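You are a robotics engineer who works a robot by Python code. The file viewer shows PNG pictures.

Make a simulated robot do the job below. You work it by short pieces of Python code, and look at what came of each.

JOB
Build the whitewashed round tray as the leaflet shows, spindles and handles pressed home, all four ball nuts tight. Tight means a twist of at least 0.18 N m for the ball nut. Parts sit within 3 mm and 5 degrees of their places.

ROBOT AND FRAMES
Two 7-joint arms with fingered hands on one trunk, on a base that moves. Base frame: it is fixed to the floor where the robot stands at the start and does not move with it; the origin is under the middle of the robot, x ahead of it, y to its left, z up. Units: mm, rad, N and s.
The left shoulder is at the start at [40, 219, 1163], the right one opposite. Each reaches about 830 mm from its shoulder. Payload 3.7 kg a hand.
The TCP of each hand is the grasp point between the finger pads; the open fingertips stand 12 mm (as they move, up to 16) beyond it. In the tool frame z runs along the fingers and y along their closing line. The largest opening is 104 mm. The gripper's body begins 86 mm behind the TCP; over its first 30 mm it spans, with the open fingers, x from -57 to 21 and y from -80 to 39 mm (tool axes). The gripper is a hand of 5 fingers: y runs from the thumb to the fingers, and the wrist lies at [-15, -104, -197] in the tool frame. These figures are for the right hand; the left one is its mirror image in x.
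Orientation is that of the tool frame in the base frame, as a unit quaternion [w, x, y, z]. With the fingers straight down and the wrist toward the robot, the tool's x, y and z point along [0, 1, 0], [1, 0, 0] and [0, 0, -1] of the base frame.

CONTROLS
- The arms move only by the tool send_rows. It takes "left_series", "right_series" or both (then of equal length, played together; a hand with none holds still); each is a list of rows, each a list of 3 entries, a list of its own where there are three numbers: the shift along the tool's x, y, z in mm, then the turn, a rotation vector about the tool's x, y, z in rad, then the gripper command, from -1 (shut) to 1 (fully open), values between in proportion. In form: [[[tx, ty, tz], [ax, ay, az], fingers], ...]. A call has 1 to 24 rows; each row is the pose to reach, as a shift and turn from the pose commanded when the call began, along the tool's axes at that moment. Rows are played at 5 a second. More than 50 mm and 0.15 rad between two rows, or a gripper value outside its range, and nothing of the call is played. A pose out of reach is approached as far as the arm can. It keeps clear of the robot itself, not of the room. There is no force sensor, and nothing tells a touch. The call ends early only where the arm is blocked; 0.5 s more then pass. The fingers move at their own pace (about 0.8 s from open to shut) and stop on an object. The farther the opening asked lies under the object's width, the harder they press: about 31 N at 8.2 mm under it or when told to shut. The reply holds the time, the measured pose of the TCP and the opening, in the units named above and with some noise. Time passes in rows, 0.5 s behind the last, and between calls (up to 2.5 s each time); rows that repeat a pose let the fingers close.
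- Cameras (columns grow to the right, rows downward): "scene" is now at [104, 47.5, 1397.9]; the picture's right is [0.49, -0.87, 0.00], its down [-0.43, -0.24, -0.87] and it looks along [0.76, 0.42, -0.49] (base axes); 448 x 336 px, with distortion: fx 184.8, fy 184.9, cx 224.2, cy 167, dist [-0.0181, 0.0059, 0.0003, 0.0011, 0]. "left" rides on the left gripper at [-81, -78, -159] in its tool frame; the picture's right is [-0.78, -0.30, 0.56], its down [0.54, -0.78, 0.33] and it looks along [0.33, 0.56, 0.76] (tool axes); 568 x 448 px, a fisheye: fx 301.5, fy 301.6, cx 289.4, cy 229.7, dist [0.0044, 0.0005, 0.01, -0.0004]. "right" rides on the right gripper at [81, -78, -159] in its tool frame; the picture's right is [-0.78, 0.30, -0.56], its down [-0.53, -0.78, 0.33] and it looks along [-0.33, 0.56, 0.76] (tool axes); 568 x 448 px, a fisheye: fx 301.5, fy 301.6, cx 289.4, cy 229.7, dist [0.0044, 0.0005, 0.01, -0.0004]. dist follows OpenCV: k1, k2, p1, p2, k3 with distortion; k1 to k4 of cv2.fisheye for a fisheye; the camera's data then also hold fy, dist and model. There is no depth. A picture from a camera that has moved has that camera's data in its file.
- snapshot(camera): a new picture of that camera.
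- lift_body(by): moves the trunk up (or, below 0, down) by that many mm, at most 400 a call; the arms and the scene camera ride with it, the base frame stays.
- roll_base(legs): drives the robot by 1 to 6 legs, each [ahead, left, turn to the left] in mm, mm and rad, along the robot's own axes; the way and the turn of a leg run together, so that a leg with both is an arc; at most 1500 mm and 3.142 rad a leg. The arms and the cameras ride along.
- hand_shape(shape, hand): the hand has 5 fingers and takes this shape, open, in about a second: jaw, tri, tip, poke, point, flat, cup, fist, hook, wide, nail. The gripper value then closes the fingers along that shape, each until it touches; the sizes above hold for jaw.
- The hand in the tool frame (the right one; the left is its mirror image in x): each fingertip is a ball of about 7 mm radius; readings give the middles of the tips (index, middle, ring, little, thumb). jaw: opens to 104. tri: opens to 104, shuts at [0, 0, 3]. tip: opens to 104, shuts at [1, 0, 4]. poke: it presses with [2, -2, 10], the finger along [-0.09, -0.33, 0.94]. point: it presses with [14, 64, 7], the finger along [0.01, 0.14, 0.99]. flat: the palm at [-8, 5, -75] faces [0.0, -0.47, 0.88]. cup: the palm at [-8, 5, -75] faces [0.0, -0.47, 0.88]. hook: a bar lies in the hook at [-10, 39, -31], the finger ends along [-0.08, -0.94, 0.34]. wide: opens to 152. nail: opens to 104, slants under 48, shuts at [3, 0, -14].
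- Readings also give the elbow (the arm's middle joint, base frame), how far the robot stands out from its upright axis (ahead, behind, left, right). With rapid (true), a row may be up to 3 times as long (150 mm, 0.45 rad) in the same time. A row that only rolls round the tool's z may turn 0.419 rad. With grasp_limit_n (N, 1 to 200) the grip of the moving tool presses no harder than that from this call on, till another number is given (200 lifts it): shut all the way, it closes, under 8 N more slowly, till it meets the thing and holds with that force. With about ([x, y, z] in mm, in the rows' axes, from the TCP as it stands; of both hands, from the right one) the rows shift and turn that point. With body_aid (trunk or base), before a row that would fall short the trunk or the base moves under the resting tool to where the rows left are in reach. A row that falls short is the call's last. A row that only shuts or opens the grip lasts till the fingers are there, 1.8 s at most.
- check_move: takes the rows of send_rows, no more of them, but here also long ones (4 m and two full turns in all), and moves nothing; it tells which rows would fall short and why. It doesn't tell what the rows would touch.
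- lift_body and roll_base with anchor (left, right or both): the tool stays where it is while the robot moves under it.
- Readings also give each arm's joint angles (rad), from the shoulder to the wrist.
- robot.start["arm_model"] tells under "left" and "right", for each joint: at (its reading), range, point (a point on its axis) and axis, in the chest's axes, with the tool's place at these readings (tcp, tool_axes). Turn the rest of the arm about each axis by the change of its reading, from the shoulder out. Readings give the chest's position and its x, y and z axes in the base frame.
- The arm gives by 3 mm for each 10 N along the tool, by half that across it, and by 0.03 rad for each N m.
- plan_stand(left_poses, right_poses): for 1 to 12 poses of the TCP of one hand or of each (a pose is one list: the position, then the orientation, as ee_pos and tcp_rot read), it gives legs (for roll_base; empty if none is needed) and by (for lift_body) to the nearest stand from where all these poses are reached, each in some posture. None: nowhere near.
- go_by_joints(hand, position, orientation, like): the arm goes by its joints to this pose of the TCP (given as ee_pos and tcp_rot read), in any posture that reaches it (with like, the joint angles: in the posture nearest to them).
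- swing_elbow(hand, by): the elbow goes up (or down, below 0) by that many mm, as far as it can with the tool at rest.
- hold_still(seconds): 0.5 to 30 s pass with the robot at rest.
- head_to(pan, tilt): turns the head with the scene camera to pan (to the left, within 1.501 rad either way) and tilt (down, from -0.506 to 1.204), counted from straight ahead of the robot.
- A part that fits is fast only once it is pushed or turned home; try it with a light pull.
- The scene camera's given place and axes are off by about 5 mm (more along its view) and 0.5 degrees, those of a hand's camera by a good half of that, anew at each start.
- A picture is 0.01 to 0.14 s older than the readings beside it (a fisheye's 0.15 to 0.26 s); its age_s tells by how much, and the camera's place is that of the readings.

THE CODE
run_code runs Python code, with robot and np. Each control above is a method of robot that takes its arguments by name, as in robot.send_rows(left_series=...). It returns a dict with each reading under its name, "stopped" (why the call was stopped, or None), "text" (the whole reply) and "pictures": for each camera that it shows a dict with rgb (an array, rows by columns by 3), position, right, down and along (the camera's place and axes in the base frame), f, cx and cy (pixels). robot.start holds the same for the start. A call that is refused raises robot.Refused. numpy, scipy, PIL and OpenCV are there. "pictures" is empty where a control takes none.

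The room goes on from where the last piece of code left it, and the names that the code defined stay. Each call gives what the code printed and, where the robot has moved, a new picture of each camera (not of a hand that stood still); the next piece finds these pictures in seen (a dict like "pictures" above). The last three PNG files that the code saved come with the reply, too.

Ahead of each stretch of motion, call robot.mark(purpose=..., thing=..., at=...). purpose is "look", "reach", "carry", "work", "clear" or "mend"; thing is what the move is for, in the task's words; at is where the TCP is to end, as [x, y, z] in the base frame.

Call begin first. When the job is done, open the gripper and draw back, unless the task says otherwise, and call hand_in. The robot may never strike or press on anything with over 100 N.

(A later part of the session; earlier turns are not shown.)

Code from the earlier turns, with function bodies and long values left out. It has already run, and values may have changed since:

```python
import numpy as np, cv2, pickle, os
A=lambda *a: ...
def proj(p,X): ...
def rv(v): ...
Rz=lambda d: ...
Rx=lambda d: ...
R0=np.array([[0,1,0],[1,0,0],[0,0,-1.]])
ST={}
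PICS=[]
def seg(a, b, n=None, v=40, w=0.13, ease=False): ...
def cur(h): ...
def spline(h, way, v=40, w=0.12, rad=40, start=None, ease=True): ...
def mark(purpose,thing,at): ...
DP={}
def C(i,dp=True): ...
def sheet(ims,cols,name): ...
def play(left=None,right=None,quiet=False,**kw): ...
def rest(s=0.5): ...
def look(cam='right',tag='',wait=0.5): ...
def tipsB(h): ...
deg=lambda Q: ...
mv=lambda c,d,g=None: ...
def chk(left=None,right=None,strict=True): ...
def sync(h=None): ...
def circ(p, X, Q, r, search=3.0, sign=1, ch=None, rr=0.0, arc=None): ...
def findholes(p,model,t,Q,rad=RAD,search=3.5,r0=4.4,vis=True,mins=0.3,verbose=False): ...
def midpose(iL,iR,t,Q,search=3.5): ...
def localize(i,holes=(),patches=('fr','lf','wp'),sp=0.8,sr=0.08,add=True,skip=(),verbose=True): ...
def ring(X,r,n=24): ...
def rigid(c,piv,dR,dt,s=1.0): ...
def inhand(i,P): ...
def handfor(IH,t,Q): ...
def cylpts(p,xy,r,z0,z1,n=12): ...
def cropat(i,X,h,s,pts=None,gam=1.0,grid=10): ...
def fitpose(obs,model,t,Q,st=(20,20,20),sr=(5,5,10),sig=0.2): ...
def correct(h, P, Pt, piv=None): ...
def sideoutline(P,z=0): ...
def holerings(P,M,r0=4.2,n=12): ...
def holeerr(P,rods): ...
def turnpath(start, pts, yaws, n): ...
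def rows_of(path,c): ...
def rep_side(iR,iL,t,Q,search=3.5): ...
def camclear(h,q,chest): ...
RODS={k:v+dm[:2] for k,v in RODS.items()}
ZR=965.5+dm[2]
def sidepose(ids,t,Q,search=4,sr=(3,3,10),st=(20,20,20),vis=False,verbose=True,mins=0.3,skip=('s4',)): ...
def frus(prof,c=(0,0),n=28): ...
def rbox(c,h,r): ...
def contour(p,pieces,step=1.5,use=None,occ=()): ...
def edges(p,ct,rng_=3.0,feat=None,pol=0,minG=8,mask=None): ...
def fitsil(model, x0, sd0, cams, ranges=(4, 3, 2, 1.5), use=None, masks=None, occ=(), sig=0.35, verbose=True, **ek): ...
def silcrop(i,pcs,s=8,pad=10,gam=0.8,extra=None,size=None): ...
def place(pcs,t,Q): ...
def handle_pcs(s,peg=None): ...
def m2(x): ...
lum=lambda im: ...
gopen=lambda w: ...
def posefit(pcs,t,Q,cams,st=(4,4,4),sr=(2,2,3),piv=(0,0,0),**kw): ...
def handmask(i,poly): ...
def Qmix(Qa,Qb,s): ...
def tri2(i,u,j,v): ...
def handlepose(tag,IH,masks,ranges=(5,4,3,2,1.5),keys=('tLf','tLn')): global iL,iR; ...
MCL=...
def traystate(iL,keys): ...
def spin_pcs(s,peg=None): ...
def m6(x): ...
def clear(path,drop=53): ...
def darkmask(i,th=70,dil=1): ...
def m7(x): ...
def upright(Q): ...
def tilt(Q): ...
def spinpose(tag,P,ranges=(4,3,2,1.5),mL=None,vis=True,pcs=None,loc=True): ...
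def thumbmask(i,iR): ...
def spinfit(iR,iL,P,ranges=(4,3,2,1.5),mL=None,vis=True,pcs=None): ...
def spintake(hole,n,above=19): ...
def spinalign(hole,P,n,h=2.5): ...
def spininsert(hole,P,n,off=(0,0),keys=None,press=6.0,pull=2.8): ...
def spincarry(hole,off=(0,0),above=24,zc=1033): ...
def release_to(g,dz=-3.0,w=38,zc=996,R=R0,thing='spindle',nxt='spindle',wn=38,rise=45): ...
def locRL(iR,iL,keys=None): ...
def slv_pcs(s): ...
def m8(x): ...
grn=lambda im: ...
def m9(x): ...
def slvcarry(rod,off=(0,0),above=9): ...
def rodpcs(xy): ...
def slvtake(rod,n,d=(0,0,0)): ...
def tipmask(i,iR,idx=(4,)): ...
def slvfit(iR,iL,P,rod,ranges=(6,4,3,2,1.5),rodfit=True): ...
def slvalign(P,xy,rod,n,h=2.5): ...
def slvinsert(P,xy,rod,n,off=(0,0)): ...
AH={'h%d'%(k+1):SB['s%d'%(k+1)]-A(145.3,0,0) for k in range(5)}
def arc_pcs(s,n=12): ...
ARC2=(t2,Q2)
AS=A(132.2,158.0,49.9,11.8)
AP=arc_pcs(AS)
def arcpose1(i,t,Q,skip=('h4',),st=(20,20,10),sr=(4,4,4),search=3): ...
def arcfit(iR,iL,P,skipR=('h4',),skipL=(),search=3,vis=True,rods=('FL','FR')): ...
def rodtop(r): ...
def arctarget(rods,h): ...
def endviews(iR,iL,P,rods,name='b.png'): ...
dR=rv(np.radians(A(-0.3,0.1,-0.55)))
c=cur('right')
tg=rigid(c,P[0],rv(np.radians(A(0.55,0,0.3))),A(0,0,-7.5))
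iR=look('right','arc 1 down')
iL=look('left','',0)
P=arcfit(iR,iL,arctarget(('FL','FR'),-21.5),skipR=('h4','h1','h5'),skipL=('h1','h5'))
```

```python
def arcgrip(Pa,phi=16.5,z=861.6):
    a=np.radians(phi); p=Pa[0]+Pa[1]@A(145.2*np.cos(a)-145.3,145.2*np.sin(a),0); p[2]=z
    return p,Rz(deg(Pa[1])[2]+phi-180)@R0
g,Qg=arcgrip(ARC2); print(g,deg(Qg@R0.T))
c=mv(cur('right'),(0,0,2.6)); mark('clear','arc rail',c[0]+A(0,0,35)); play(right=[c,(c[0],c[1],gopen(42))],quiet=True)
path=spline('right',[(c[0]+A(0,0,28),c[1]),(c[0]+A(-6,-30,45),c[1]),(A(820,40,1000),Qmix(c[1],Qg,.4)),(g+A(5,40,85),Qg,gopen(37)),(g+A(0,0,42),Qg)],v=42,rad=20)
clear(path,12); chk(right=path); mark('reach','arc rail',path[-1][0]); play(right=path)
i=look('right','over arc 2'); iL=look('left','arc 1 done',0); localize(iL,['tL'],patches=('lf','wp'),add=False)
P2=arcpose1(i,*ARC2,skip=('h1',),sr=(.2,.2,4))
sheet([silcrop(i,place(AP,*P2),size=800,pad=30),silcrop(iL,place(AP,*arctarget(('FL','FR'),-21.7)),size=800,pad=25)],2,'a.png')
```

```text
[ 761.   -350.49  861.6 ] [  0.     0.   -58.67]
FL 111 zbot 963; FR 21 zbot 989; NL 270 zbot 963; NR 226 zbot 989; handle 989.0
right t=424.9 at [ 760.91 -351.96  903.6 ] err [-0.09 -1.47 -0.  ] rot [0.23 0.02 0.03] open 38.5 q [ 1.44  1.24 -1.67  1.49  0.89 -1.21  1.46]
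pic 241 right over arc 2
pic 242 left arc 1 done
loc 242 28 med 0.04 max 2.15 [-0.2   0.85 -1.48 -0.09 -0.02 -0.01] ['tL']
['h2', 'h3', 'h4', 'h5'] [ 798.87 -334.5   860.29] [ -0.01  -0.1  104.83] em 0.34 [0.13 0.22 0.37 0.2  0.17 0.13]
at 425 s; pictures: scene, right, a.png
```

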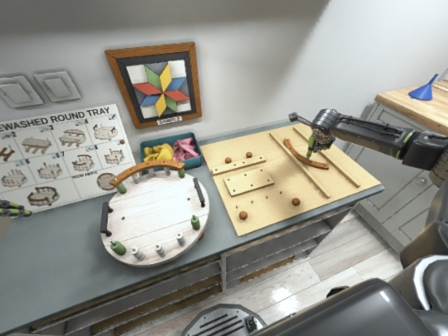

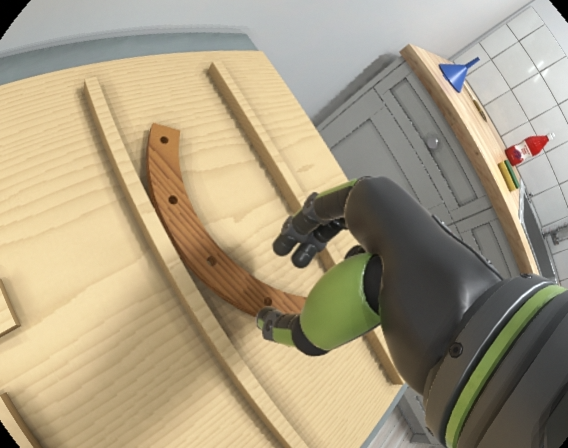

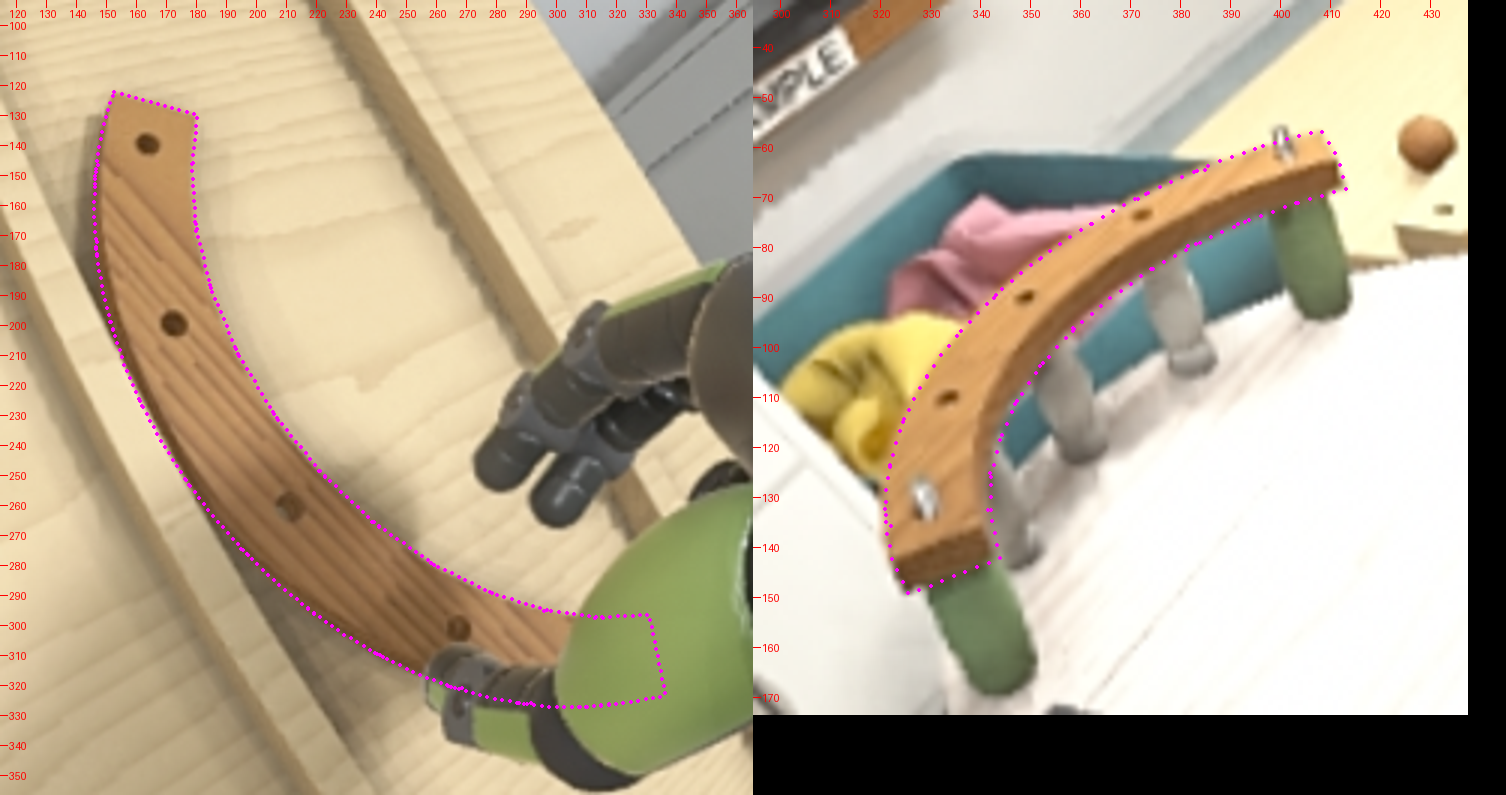

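```python
g,Qg=arcgrip(P2,z=861.0); g+=A(0.1,0.8,0); c=cur('right')
path=seg(c,(g+A(0,0,16),Qg,c[2]),2)+[(g+A(0,0,7),Qg,c[2]),(g,Qg,c[2])]
mark('reach','arc rail',g); play(right=path)
i=look('right','at arc 2'); tp=tipsB('right')[[0,1,4]]; print(tp)
P2=arcpose1(i,*P2,skip=('h1',),sr=(.2,.2,4)); cc=P2[0]+P2[1]@A(-145.3,0,0); print('radii',np.linalg.norm((tp-cc)[:,:2],axis=1))
silcrop(i,place(AP,*P2),size=900,pad=30).save('a.png')
```

```text
right t=427.2 at [ 761.78 -350.8   860.8 ] err [ 1.12 -0.66 -0.2 ] rot [ 0.12 -0.1   0.03] open 38.5 q [ 1.35  1.2  -1.68  1.44  0.85 -1.13  1.53]
pic 243 right at arc 2
[[ 783.6  -367.9   856.7 ]
 [ 767.68 -377.13  857.05]
 [ 747.46 -328.21  857.52]]
['h2', 'h3', 'h4', 'h5'] [ 798.69 -334.39  861.29] [ -0.06  -0.22 104.83] em 0.29 [0.11 0.19 0.27 0.2  0.14 0.12]
radii [119.05 119.16 171.23]
at 428 s; pictures: scene, right, a.png
```

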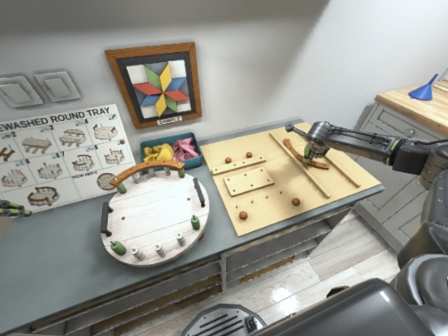

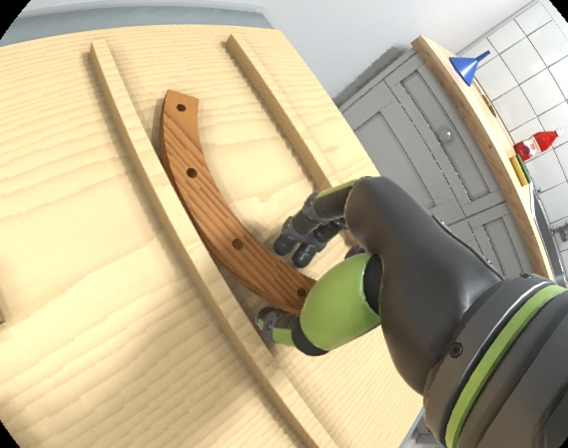

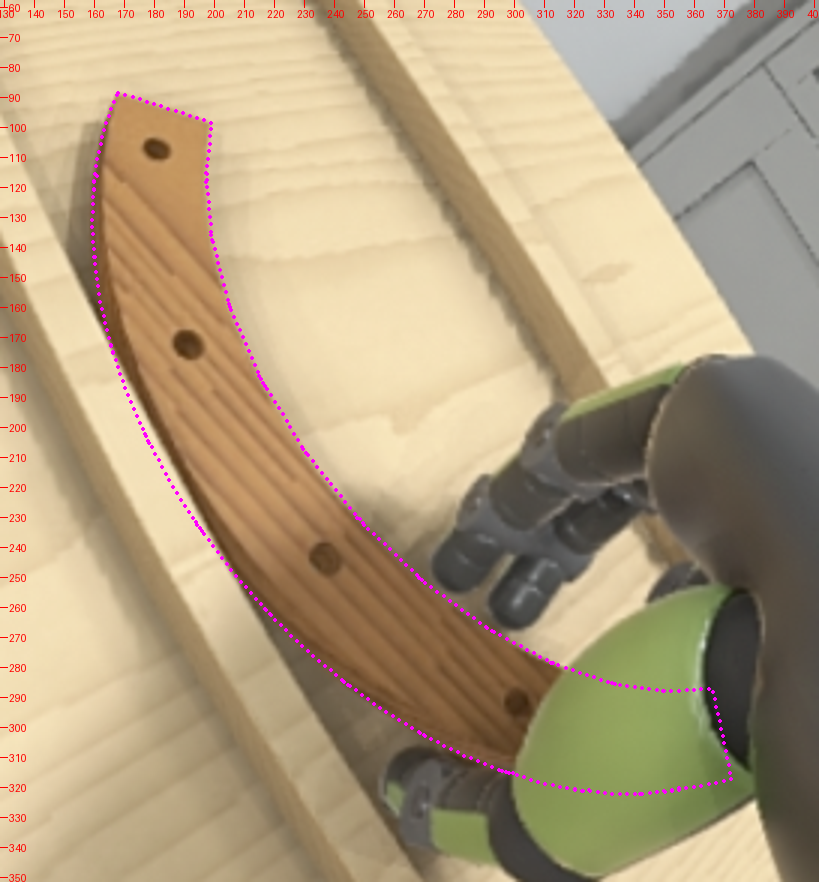

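```python
c=cur('right'); mark('reach','arc rail',c[0])
play(right=[(c[0],c[1],-1.0)],grasp_limit_n=16); rest(); print(ST['right_fingertips'],ST['right_opening'])
i0=look('right','arc 2 gripped',0); Pa=arcpose1(i0,*P2,skip=('h1',),search=5)
c=cur('right'); mark('carry','arc rail',c[0]+A(0,0,30)); play(right=[mv(c,(0,-0.5,5)),mv(c,(0,-1.5,16)),mv(c,(0,-2,30))])
i=look('right','arc 2 lifted'); print(ST['right_fingertips'],ST['right_opening'])
IH=inhand(i0,Pa); t,Q=PICS[i]['tcp']; Pb=arcpose1(i,t+Q@IH[0],Q@IH[1],skip=('h1',),search=5); print(IH[0],inhand(i,Pb)[0])
silcrop(i,place(AP,*Pb),size=900,pad=20).save('a.png')
```

```text
right t=429.0 at [ 761.76 -350.58  860.8 ] err [ 1.1  -0.44 -0.2 ] rot [ 0.12 -0.1   0.03] open 22.9 q [ 1.35  1.2  -1.68  1.44  0.85 -1.13  1.53]
[[9.2, 16.3, 4.2], [-8.4, 16.7, 3.5], [-24.6, -7.3, -62.4], [-36.5, -8.2, -68.2], [-0.3, -20.3, 3.0]] 20.6
pic 244 right arc 2 gripped
['h2', 'h3', 'h4', 'h5'] [ 797.69 -332.45  862.65] [  0.73  -0.54 103.87] em 0.43 [0.17 0.21 0.42 0.81 0.25 0.17]
right t=430.6 at [ 761.43 -353.66  892.3 ] err [ 0.77 -1.53  1.3 ] rot [ 0.12 -0.1   0.03] open 20.5 q [ 1.4   1.23 -1.65  1.47  0.87 -1.19  1.48]
pic 245 right arc 2 lifted
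[[9.2, 16.3, 4.2], [-8.4, 16.7, 3.5], [-24.9, -3.7, -65.0], [-36.9, -5.1, -69.9], [-0.3, -20.3, 3.0]] 20.5
['h2', 'h3', 'h4', 'h5'] [ 797.56 -334.09  891.17] [  2.37  -1.45 104.63] em 1.19 [0.14 0.19 0.35 0.7  0.22 0.14]
[40.42  3.12 -1.64] [40.84  1.99  1.13]
at 431 s; pictures: scene, right, a.png
```

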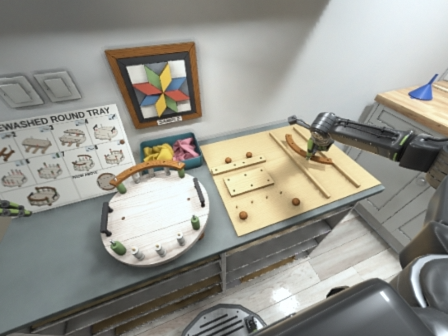

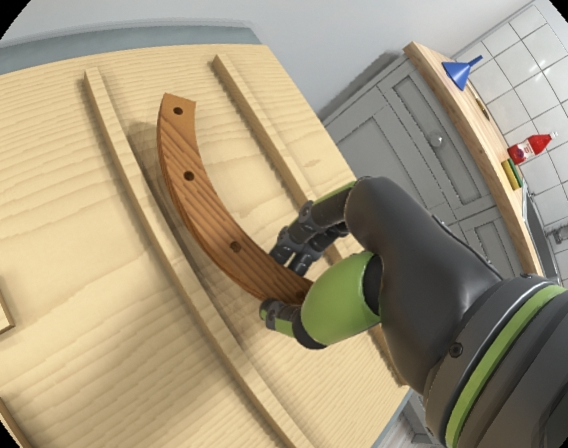

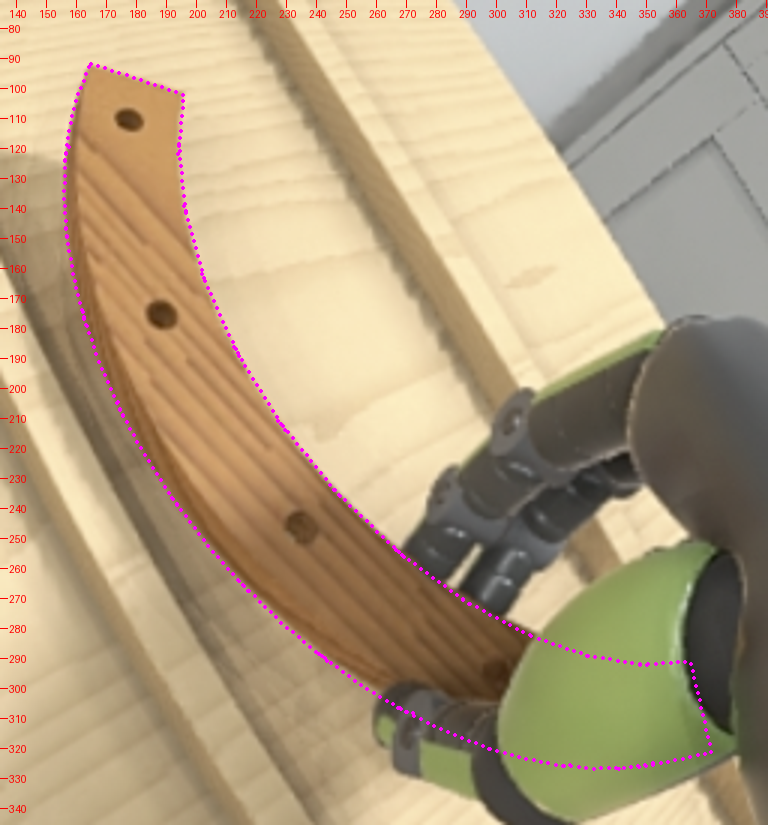

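```python
Pb=posefit(AP,Pb[0],Rz(104.6),[C(i)],st=(2,2,2),sr=(2,2,2),masks=[tipmask(i,i,(4,))|MCL],ranges=(4,3,2,1.5),minG=5); print(Pb[0],deg(Pb[1]@Rz(-104.6)))
IH2=inhand(i,Pb); print(IH2[0])
Pt=arctarget(('NR','NL'),11); print(Pt[0],deg(Pt[1])); tg=handfor(IH2,*Pt); c=cur('right'); print(tg[0],deg(tg[1]@R0.T))
zc=tg[0][2]+16
path=spline('right',[(c[0]+A(-8,15,50),Qmix(c[1],tg[1],.05)),(A(700,-180,zc),Qmix(c[1],tg[1],.4)),(A(*(tg[0]+A(12,-55,0))[:2],zc),Qmix(c[1],tg[1],.97)),(tg[0],tg[1])],v=38,w=0.1,rad=25)
for p,Q,_ in path[::2]:
    e=[p+Q@(IH2[0]+IH2[1]@AH[k]) for k in('h1','h5')]; print(p.round(),e[0].round(),e[1].round())
chk(right=path); mark('carry','arc rail',tg[0]); play(right=path)
iR=look('right','arc 2 over'); iL=look('left','',0); print(ST['right_fingertips'],ST['right_opening']); locRL(iR,iL)
t,Q=PICS[iR]['tcp']; P=(t+DP[iR][:3]+Q@IH2[0],Q@IH2[1])
P=arcfit(iR,iL,P,skipR=('h1','h2'),search=4,rods=('NR','NL'))
```

```text
fit [ 1.14 -1.86 -3.76  0.21  0.07  0.61] sd [0.26 0.19 0.36 0.47 0.2  0.16] n [354] med 0.14
[ 798.71 -335.95  887.41] [0.21 0.07 0.61]
[40.83  4.18  4.89]
[573.63 262.57 989.01] [  0.    0.  179.9]
[580.89 222.16 993.81] [ 0.13 -0.14 16.05]
[ 758. -347.  908.] [ 709. -396.  903.] [ 903. -339.  903.]
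[ 742. -304.  956.] [ 700. -359.  951.] [ 884. -276.  950.]
[ 720. -240.  983.] [ 690. -302.  979.] [ 855. -186.  978.]
[ 699. -176. 1008.] [ 680. -242. 1003.] [ 822.  -99. 1003.]
[ 677. -107. 1010.] [ 669. -175. 1005.] [ 787.  -12. 1005.]
[ 656.  -37. 1010.] [ 658. -106. 1005.] [ 751.   73. 1005.]
[ 635.   32. 1010.] [ 646.  -36. 1005.] [ 712.  155. 1005.]
[ 613.  102. 1010.] [ 635.   36. 1005.] [ 671.  234. 1005.]
[ 593.  171. 1007.] [ 623.  109. 1002.] [ 632.  310. 1002.]
[581. 222. 994.] [614. 162. 989.] [614. 363. 989.]
right t=435.5 at [578.5  222.89 994.6 ] err [-2.39  0.73  0.79] rot [-0.07  0.04  0.08] open 20.5 q [ 1.61  0.26 -1.57  2.33  0.97 -1.68  1.75]
pic 246 right arc 2 over
pic 247 left 
[[9.2, 16.3, 4.2], [-7.9, 16.2, 4.0], [-24.9, -3.7, -65.0], [-36.9, -5.1, -69.9], [1.2, -19.9, 2.8]] 20.4
loc 246 7 med 0.06 max 0.41 [-0.09  0.27 -0.04  0.03  0.   -0.06] ['tL', 'tR']
loc 247 28 med 0.04 max 2.21 [ 0.41  1.51 -0.7  -0.02 -0.07  0.02] ['tL']
['h3', 'h4', 'h5'] ['h1', 'h2', 'h3', 'h4', 'h5'] pose [573.38 263.8  992.17] [  0.28   2.24 178.6 ] em 0.94 sd [0.15 0.14 0.19 0.12 0.41 0.13]
outline [573.84 265.01 991.53] [ -0.15   2.84 178.22]
NR err [-2.55 -0.22 16.58] outline [-2.71  0.69 16.83]
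NL err [ 1.96  0.26 11.51] outline [ 3.13  1.09 10.41]
at 436 s; pictures: scene, right, a.png
```

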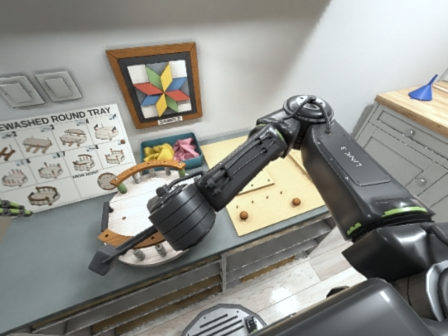

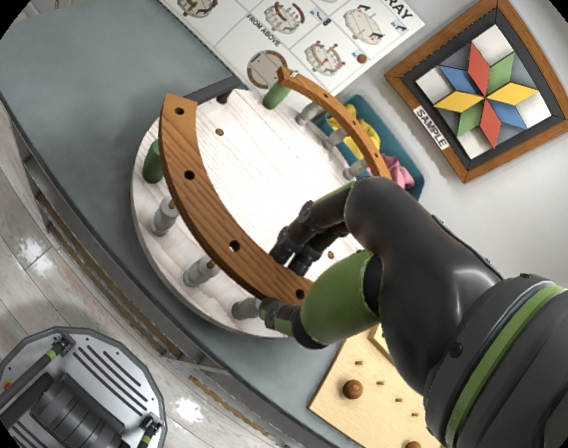

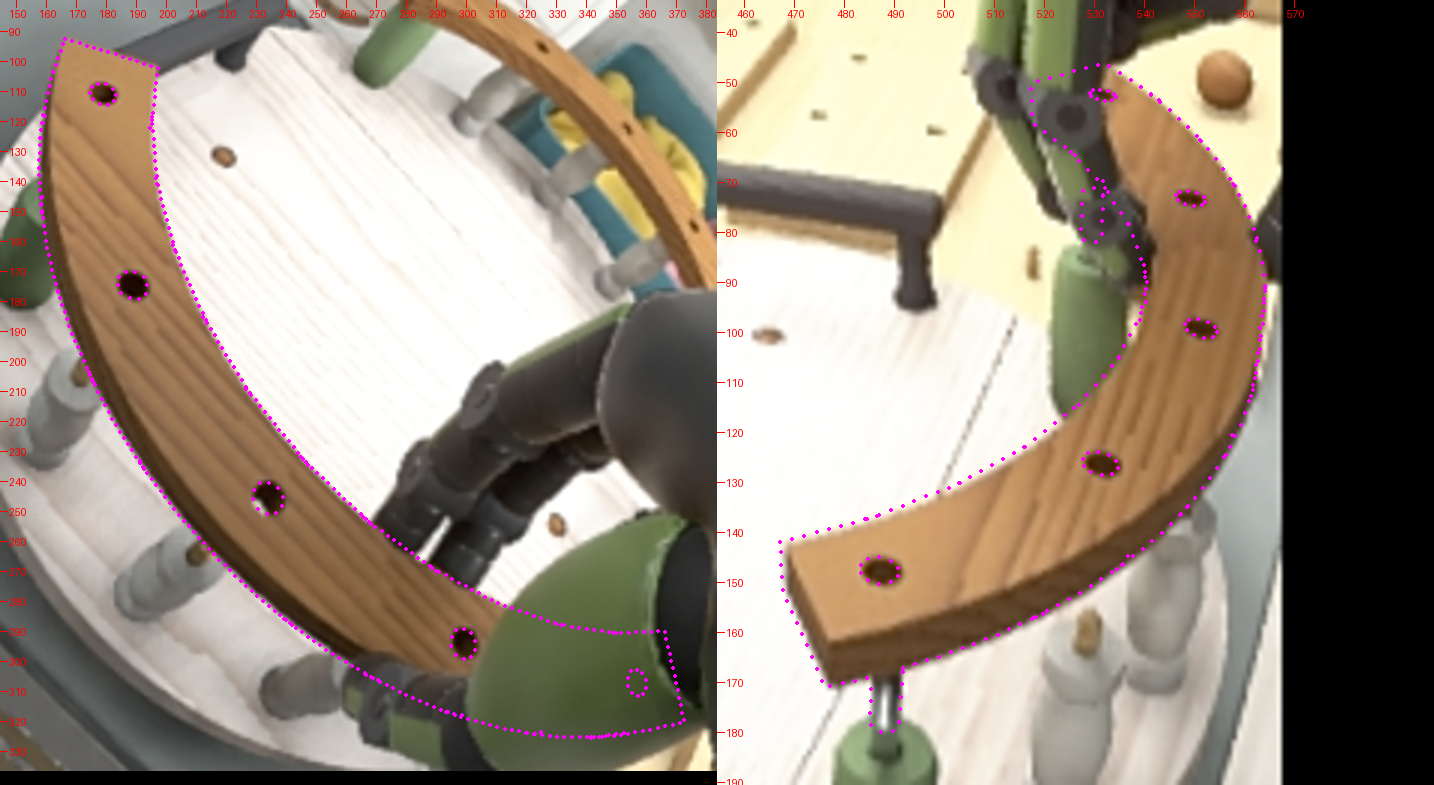

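```python
def arcfit(iR,iL,P,skipR=('h4',),skipL=(),search=3,vis=True,rods=('FL','FR')):
    t,Q=P; Qt=arctarget(rods,0)[1]
    for rep in range(2):
        dR=findholes(C(iR),AH,t,Q,r0=3.55,search=search,mins=.25,vis=False); dL=findholes(C(iL),AH,t,Q,r0=3.4,search=search,mins=.2,vis=False)
        for k in skipR: dR.pop(k,None)
        for k in skipL: dL.pop(k,None)
        t,Q,em,sd=fitpose([(C(iR),dR),(C(iL),dL)],AH,t,Q,st=(5,5,5),sr=(3,3,3))
    print(list(dR),list(dL),'pose',t,deg(Q@Qt.T),'em %.2f'%em,'sd',sd)
    t2,Q2=posefit(AP,t,Q,[C(iR),C(iL)],st=(2,2,2),sr=(1.5,1.5,1.5),masks=[tipmask(iR,iR,(4,))|MCL,tipmask(iL,iR,(4,0,1))],ranges=(2,1.5),minG=5,verbose=False); print('outline',t2,deg(Q2@Qt.T))
    for k,r in zip(('h1','h5'),rods):
        b=t+Q@(AH[k]+A(0,0,-AS[3])); b2=t2+Q2@(AH[k]+A(0,0,-AS[3])); print(r,'err',b-A(*RODS[r],ZR),'outline',b2-A(*RODS[r],ZR))
    if vis:
        ex=lambda j:proj(C(j),np.concatenate([ring(t+Q@AH[k],3.5,10) for k in AH]))
        sheet([silcrop(j,place(AP,t,Q)+sum([rodpcs(RODS[r])[1:] for r in rods],[]),size=880,pad=12,extra=ex(j)) for j in (iR,iL)],2,'a.png')
    return t,Q
AS=A(132.4,157.9,49.75,11.9); AP=arc_pcs(AS); NRL=('NR','NL')
P=arcfit(iR,iL,P,skipR=('h1',),skipL=('h1',),rods=NRL,vis=False)
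Pt=arctarget(NRL,3.5); tg=correct('right',P,Pt); path=seg(cur('right'),tg,3); chk(right=path)
mark('carry','arc rail',tg[0]); play(right=path)
iR=look('right','arc 2 at rods'); iL=look('left','',0); locRL(iR,iL); P=arcfit(iR,iL,Pt,skipR=('h1',),skipL=('h1',),rods=NRL); print(PICS[iR]['tips'][[0,1,4]])
endviews(iR,iL,P,NRL)
```

```text
['h2', 'h3', 'h4', 'h5'] ['h2', 'h3', 'h4', 'h5'] pose [573.49 263.54 992.36] [-1.28  0.37 -1.03] em 0.75 sd [0.13 0.14 0.31 0.26 0.9  0.13]
outline [573.69 263.07 992.02] [-1.74  0.7  -0.99]
NR err [-2.03 -0.28 16.26] outline [-1.82 -0.8  16.51]
NL err [ 1.58  0.23 11.74] outline [ 1.62 -0.33 10.36]
right t=437.1 at [581.5  222.06 981.3 ] err [-0.26  0.75 -0.89] rot [-0.07  0.03 -0.03] open 20.4 q [ 1.58  0.28 -1.6   2.34  0.91 -1.65  1.75]
pic 248 right arc 2 at rods
pic 249 left 
loc 248 7 med 0.09 max 0.17 [ 0.42  1.44  0.05  0.02 -0.03  0.02] ['tL', 'tR']
loc 249 28 med 0.04 max 2.17 [ 0.35  1.42 -0.62 -0.02 -0.06  0.02] ['tL']
['h2', 'h3', 'h4', 'h5'] ['h2', 'h3', 'h4', 'h5'] pose [575.13 262.81 981.55] [-0.08 -0.08 -0.38] em 0.59 sd [0.13 0.15 0.25 0.27 0.77 0.17]
outline [575.17 263.08 981.4 ] [-0.35 -0.04 -0.49]
NR err [ 0.86 -0.34  3.64] outline [ 0.69 -0.2   3.94]
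NL err [2.19 0.25 3.35] outline [2.4  0.38 2.71]
[[  9.2  16.3   4.2]
 [ -7.9  16.2   4. ]
 [  1.2 -19.9   2.8]]
at 438 s; pictures: scene, right, a.png, b.png
```

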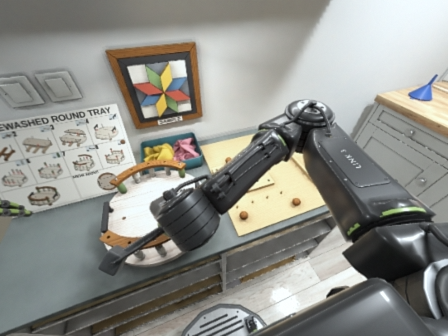

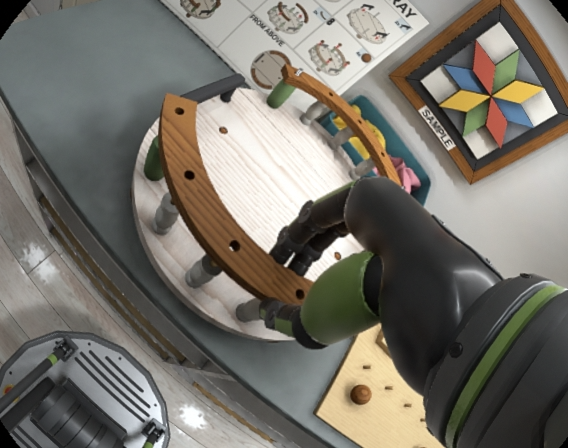

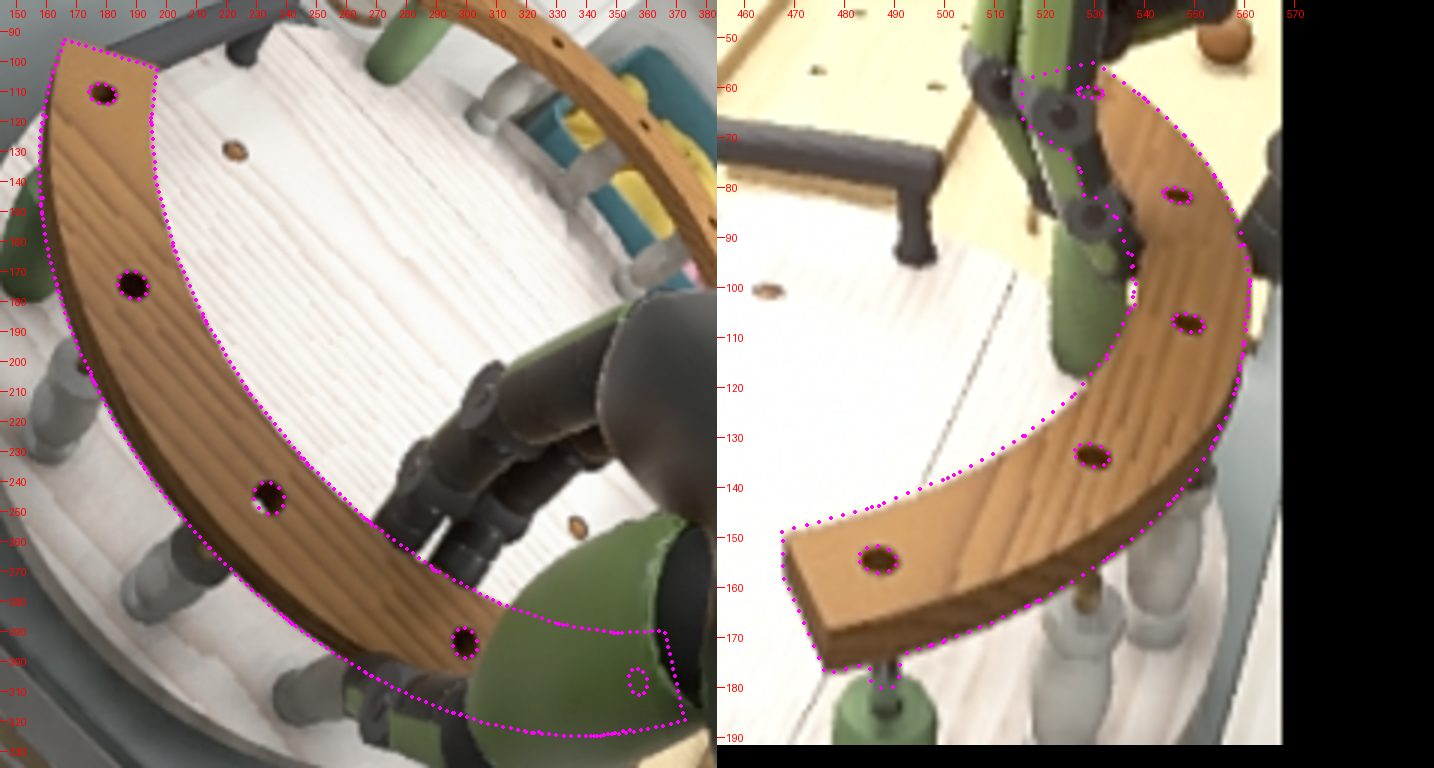

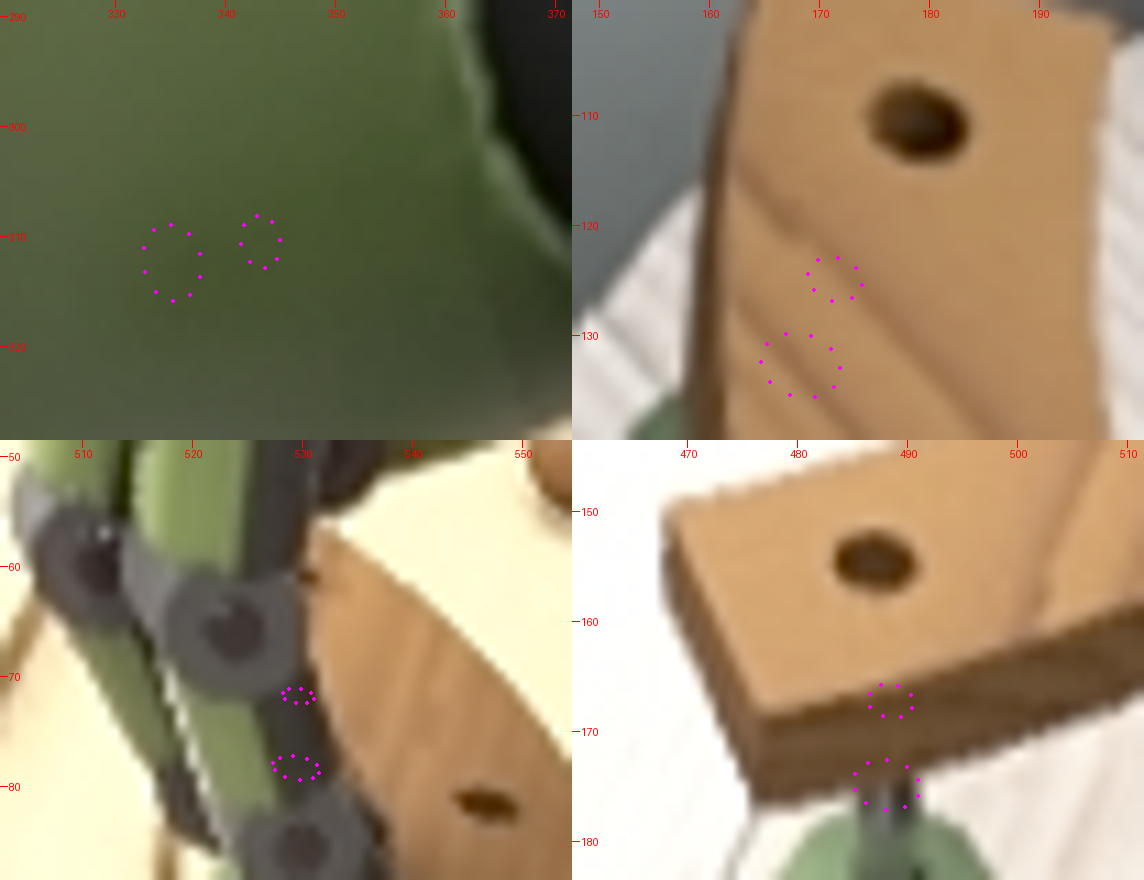

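```python
RODS['NL']=A(614.2,363.0)
Pt=arctarget(NRL,1.8); P=(P[0]+A(0,.1,0),rv(np.radians(A(-.1,0,-.05)))@P[1]); tg=correct('right',P,Pt)
mark('carry','arc rail',tg[0]); play(right=[tg])
iR=look('right','arc 2 at rods'); iL=look('left','',0); locRL(iR,iL); P=arcfit(iR,iL,Pt,skipR=('h1',),skipL=('h1',),rods=NRL); print(PICS[iR]['tips'][[0,1,4]])
```

```text
right t=438.7 at [579.8  221.53 980.5 ] err [-0.71  0.55  0.09] rot [ 0.07 -0.06 -0.15] open 20.4 q [ 1.57  0.29 -1.6   2.35  0.89 -1.64  1.74]
pic 250 right arc 2 at rods
pic 251 left 
loc 250 7 med 0.07 max 0.41 [-0.29  0.82 -0.02  0.04  0.   -0.01] ['tL', 'tR']
loc 251 28 med 0.04 max 2.19 [ 0.37  1.33 -0.6  -0.02 -0.06  0.02] ['tL']
['h2', 'h3', 'h4', 'h5'] ['h2', 'h3', 'h4', 'h5'] pose [573.64 261.15 980.09] [0.34 0.03 0.99] em 0.53 sd [0.16 0.12 0.24 0.21 0.68 0.17]
outline [573.66 260.95 980.16] [-0.04  0.14  1.  ]
NR err [ 1.85 -0.9   1.38] outline [ 1.86 -1.17  2.04]
NL err [-1.64 -0.33  2.56] outline [-1.65 -0.6   1.88]
[[  9.2  16.3   4.2]
 [ -7.9  16.2   4. ]
 [  0.3 -19.1   3.2]]
at 439 s; pictures: scene, a.png
```

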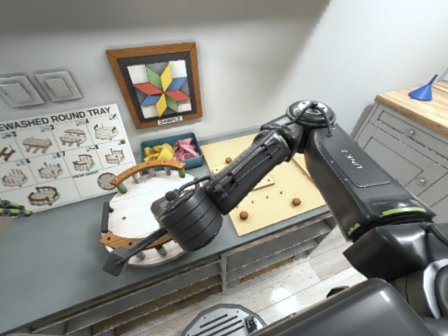

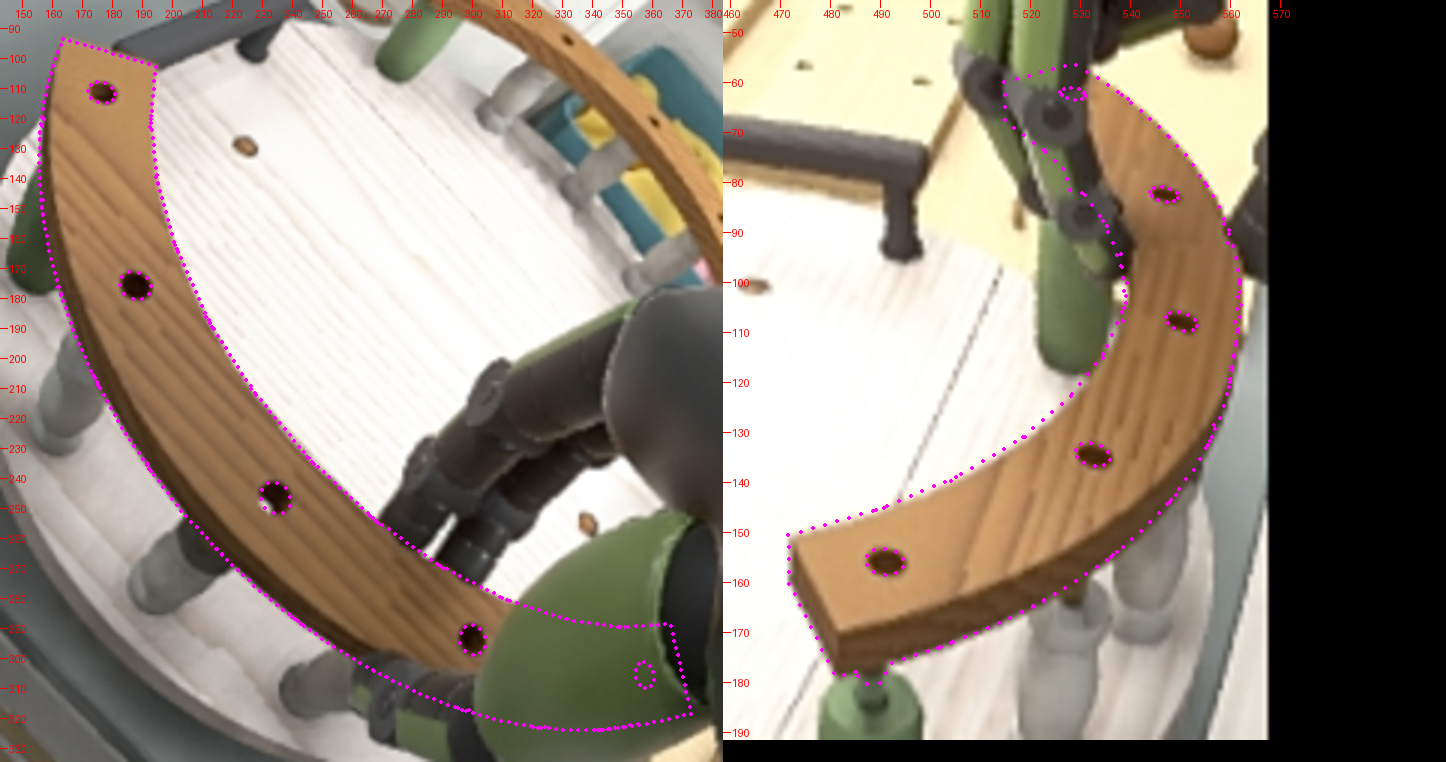

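```python
def rolled(Pt,rod,degs):
    piv=A(*RODS[rod],Pt[0][2]-AS[3]); R=Rx(degs); return piv+R@(Pt[0]-piv),R@Pt[1]
Pm=(P[0]+A(0,-.1,0),rv(np.radians(A(-.15,0,0)))@P[1])
t1=correct('right',Pm,arctarget(NRL,1.8)); t2=correct('right',Pm,rolled(arctarget(NRL,1.6),'NR',-0.6)); t3=correct('right',Pm,rolled(arctarget(NRL,1.4),'NR',-1.25))
mark('carry','arc rail',t3[0]); play(right=[t1,t2,t3])
iR=look('right','arc 2 NL on'); iL=look('left','',0); locRL(iR,iL); P=arcfit(iR,iL,rolled(arctarget(NRL,1.4),'NR',-1.0),skipR=('h1',),skipL=('h1',),rods=NRL); print(PICS[iR]['tips'][[0,1,4]])
```

```text
right t=440.1 at [579.53 223.35 979.3 ] err [-0.16  0.74  0.66] rot [ 0.13 -0.05 -0.04] open 20.4 q [ 1.58  0.26 -1.61  2.33  0.9  -1.67  1.76]
pic 252 right arc 2 NL on
pic 253 left 
loc 252 6 med 0.10 max 0.32 [-0.13 -0.7   0.95 -0.01 -0.05 -0.11] ['tL', 'tR']
loc 253 28 med 0.04 max 2.19 [ 0.37  1.32 -0.61 -0.02 -0.06  0.02] ['tL']
['h2', 'h3', 'h4', 'h5'] ['h2', 'h3', 'h4', 'h5'] pose [573.06 262.53 977.55] [-0.97  0.07  0.08] em 0.62 sd [0.17 0.15 0.3  0.3  0.86 0.22]
outline [573.02 262.01 977.63] [-1.37  0.95  0.03]
NR err [-0.33 -0.43  1.11] outline [-0.63 -1.07  1.27]
NL err [-0.62  0.14 -2.31] outline [-0.77 -0.53 -3.56]
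[[  9.2  16.3   4.2]
 [ -7.9  16.2   4. ]
 [  0.3 -19.1   3.2]]
at 441 s; pictures: scene, a.png
```

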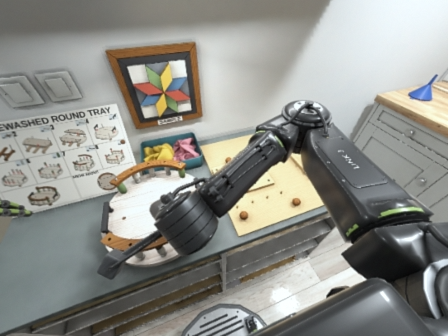

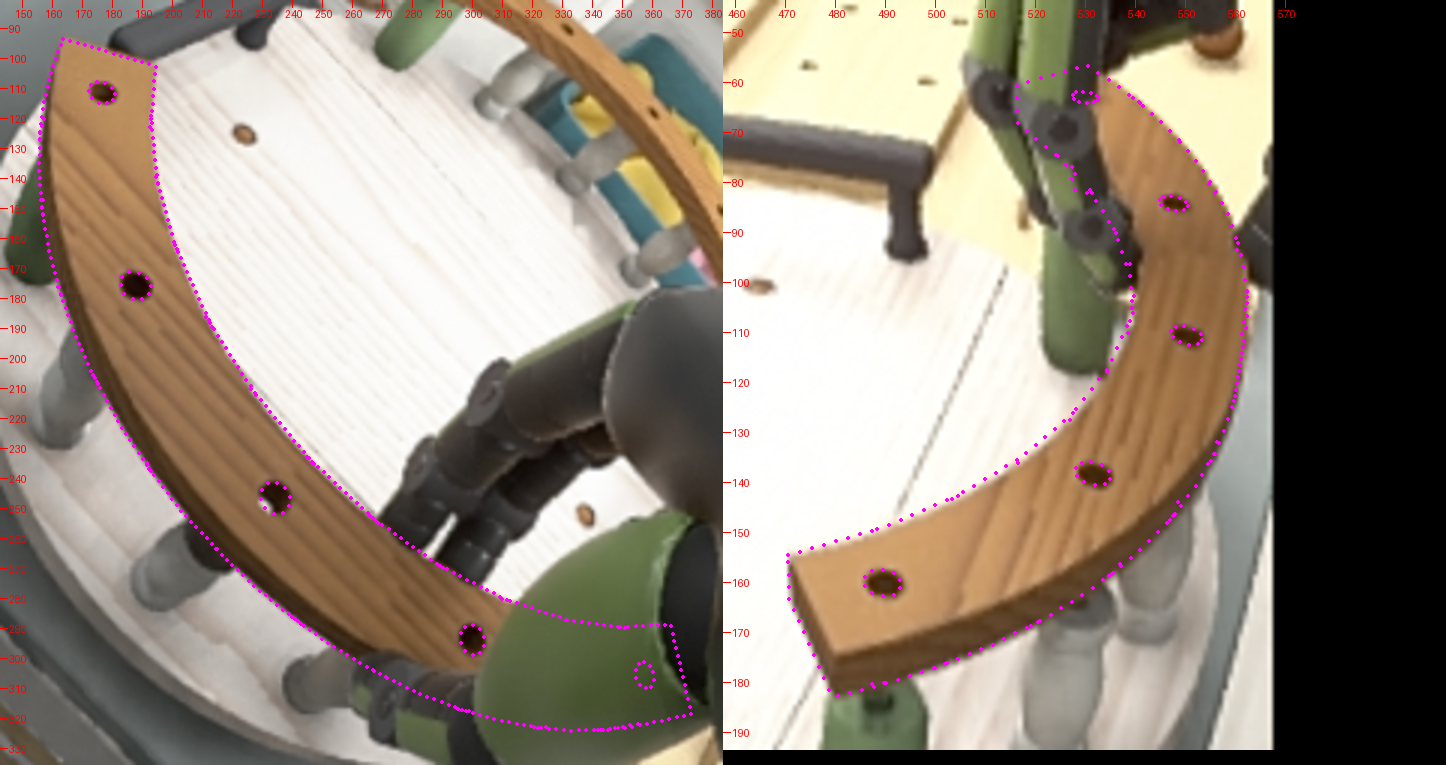

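```python
Pm=(P[0]+A(0,-.15,0),rv(np.radians(A(-.15,0.2,0)))@P[1])
t1=correct('right',Pm,rolled(arctarget(NRL,0.3),'NR',-1.0)); t2=correct('right',Pm,rolled(arctarget(NRL,-2),'NR',-0.6)); t3=correct('right',Pm,arctarget(NRL,-5))
mark('carry','arc rail',t3[0]); play(right=[t1,t2,t3])
iR=look('right','arc 2 on rods'); iL=look('left','',0); locRL(iR,iL); P=arcfit(iR,iL,arctarget(NRL,-4.5),skipR=('h1',),skipL=('h1',),rods=NRL); print(PICS[iR]['tips'][[0,1,4]])
```

```text
right t=441.5 at [580.76 221.81 973.6 ] err [ 0.66 -0.94  0.16] rot [-0.1   0.1   0.05] open 20.4 q [ 1.56  0.27 -1.62  2.34  0.87 -1.66  1.76]
pic 254 right arc 2 on rods
pic 255 left 
loc 254 6 med 0.05 max 0.17 [ 0.14  0.48  0.19  0.02 -0.02 -0.01] ['tL', 'tR']
loc 255 28 med 0.04 max 2.18 [ 0.36  1.38 -0.62 -0.02 -0.06  0.02] ['tL']
['h2', 'h3', 'h4', 'h5'] ['h2', 'h3', 'h4', 'h5'] pose [573.59 262.34 972.76] [-0.26 -0.15  0.13] em 0.47 sd [0.12 0.11 0.21 0.19 0.61 0.12]
outline [573.45 262.47 972.53] [-0.56 -0.72  0.03]
NR err [ 0.32 -0.45 -4.79] outline [ 0.12 -0.44 -4.08]
NL err [-0.13  0.14 -5.69] outline [ 0.02  0.15 -6.05]
[[  9.2  16.3   4.2]
 [ -7.9  16.2   4. ]
 [  0.3 -19.1   3.2]]
at 442 s; pictures: scene, right, a.png
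```

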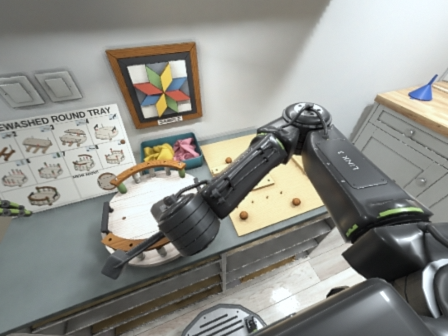

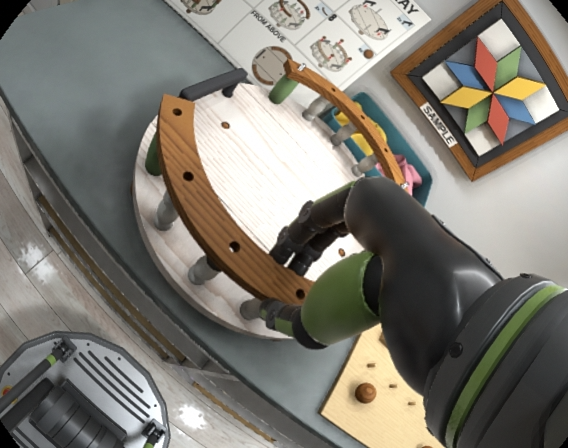

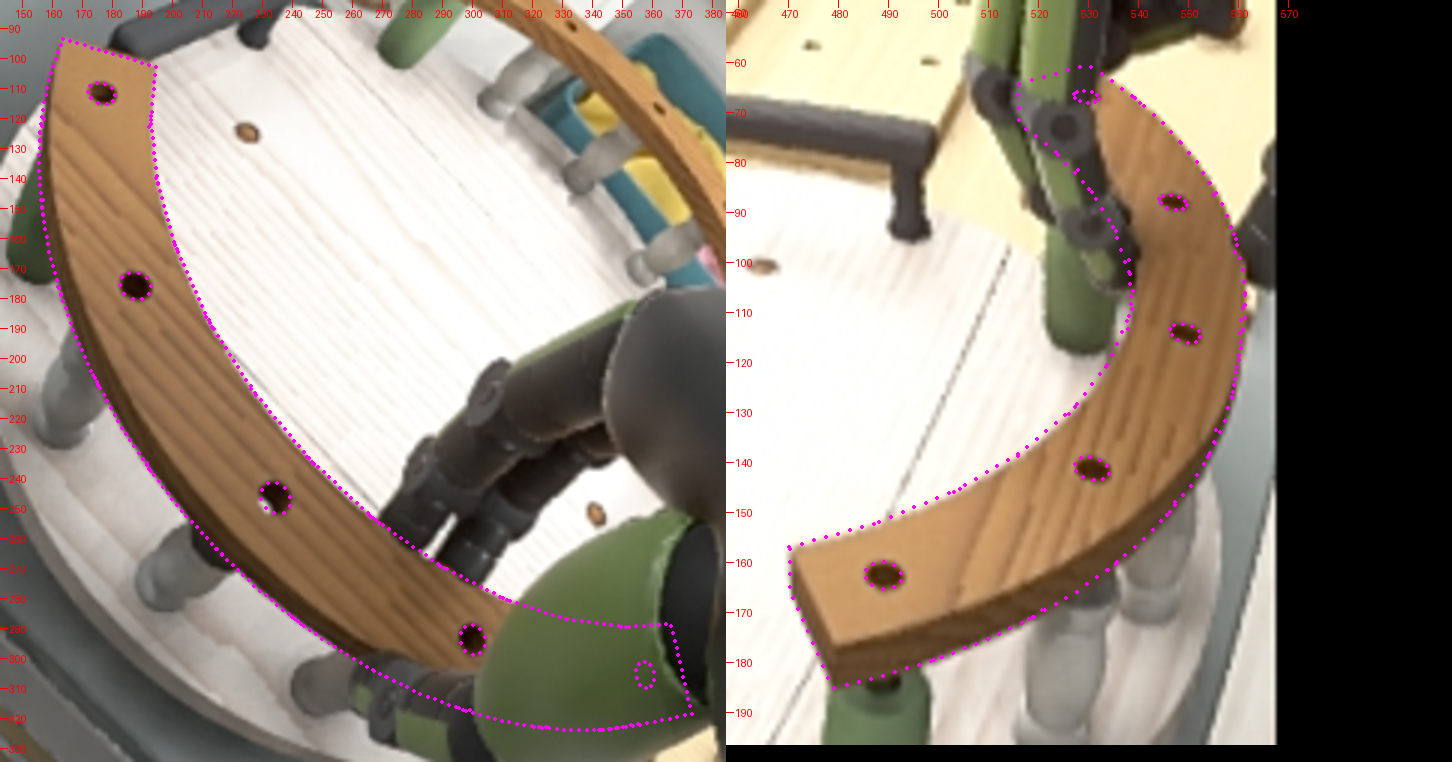

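```python
c=cur('right'); tg=rigid(c,P[0],rv(np.radians(A(0.35,0.3,0))),A(-0.35,0.2,-12))
mark('carry','arc rail',tg[0]); play(right=seg(c,tg,4))
iR=look('right','arc 2 on pins'); iL=look('left','',0); locRL(iR,iL); P=arcfit(iR,iL,arctarget(NRL,-17),skipR=('h1','h5'),skipL=('h1','h5'),rods=NRL); print(PICS[iR]['tips'][[0,1,4]])
```

```text
right t=443.1 at [579.85 223.33 960.9 ] err [ 0.1   0.4  -0.27] rot [-0.11  0.12 -0.1 ] open 20.2 q [ 1.53  0.27 -1.65  2.33  0.83 -1.64  1.77]
pic 256 right arc 2 on pins
pic 257 left 
loc 256 5 med 0.05 max 0.24 [-0.16  0.29 -0.23 -0.    0.02 -0.01] ['tL']
loc 257 28 med 0.04 max 2.18 [ 0.42  1.29 -0.57 -0.02 -0.06  0.03] ['tL']
['h2', 'h3', 'h4'] ['h2', 'h3', 'h4'] pose [573.18 263.11 960.22] [ 0.03 -0.7  -0.27] em 0.40 sd [0.11 0.11 0.26 0.26 1.44 0.15]
outline [573.03 263.62 960.39] [-0.07 -0.   -0.49]
NR err [ -0.68   0.1  -17.46] outline [ -1.36   0.43 -17.6 ]
NL err [  0.27   0.7  -17.33] outline [  0.38   1.02 -17.84]
[[  9.2  16.3   4.2]
 [ -7.9  16.2   4. ]
 [  0.2 -20.    3.1]]
at 444 s; pictures: scene, right, a.png
```

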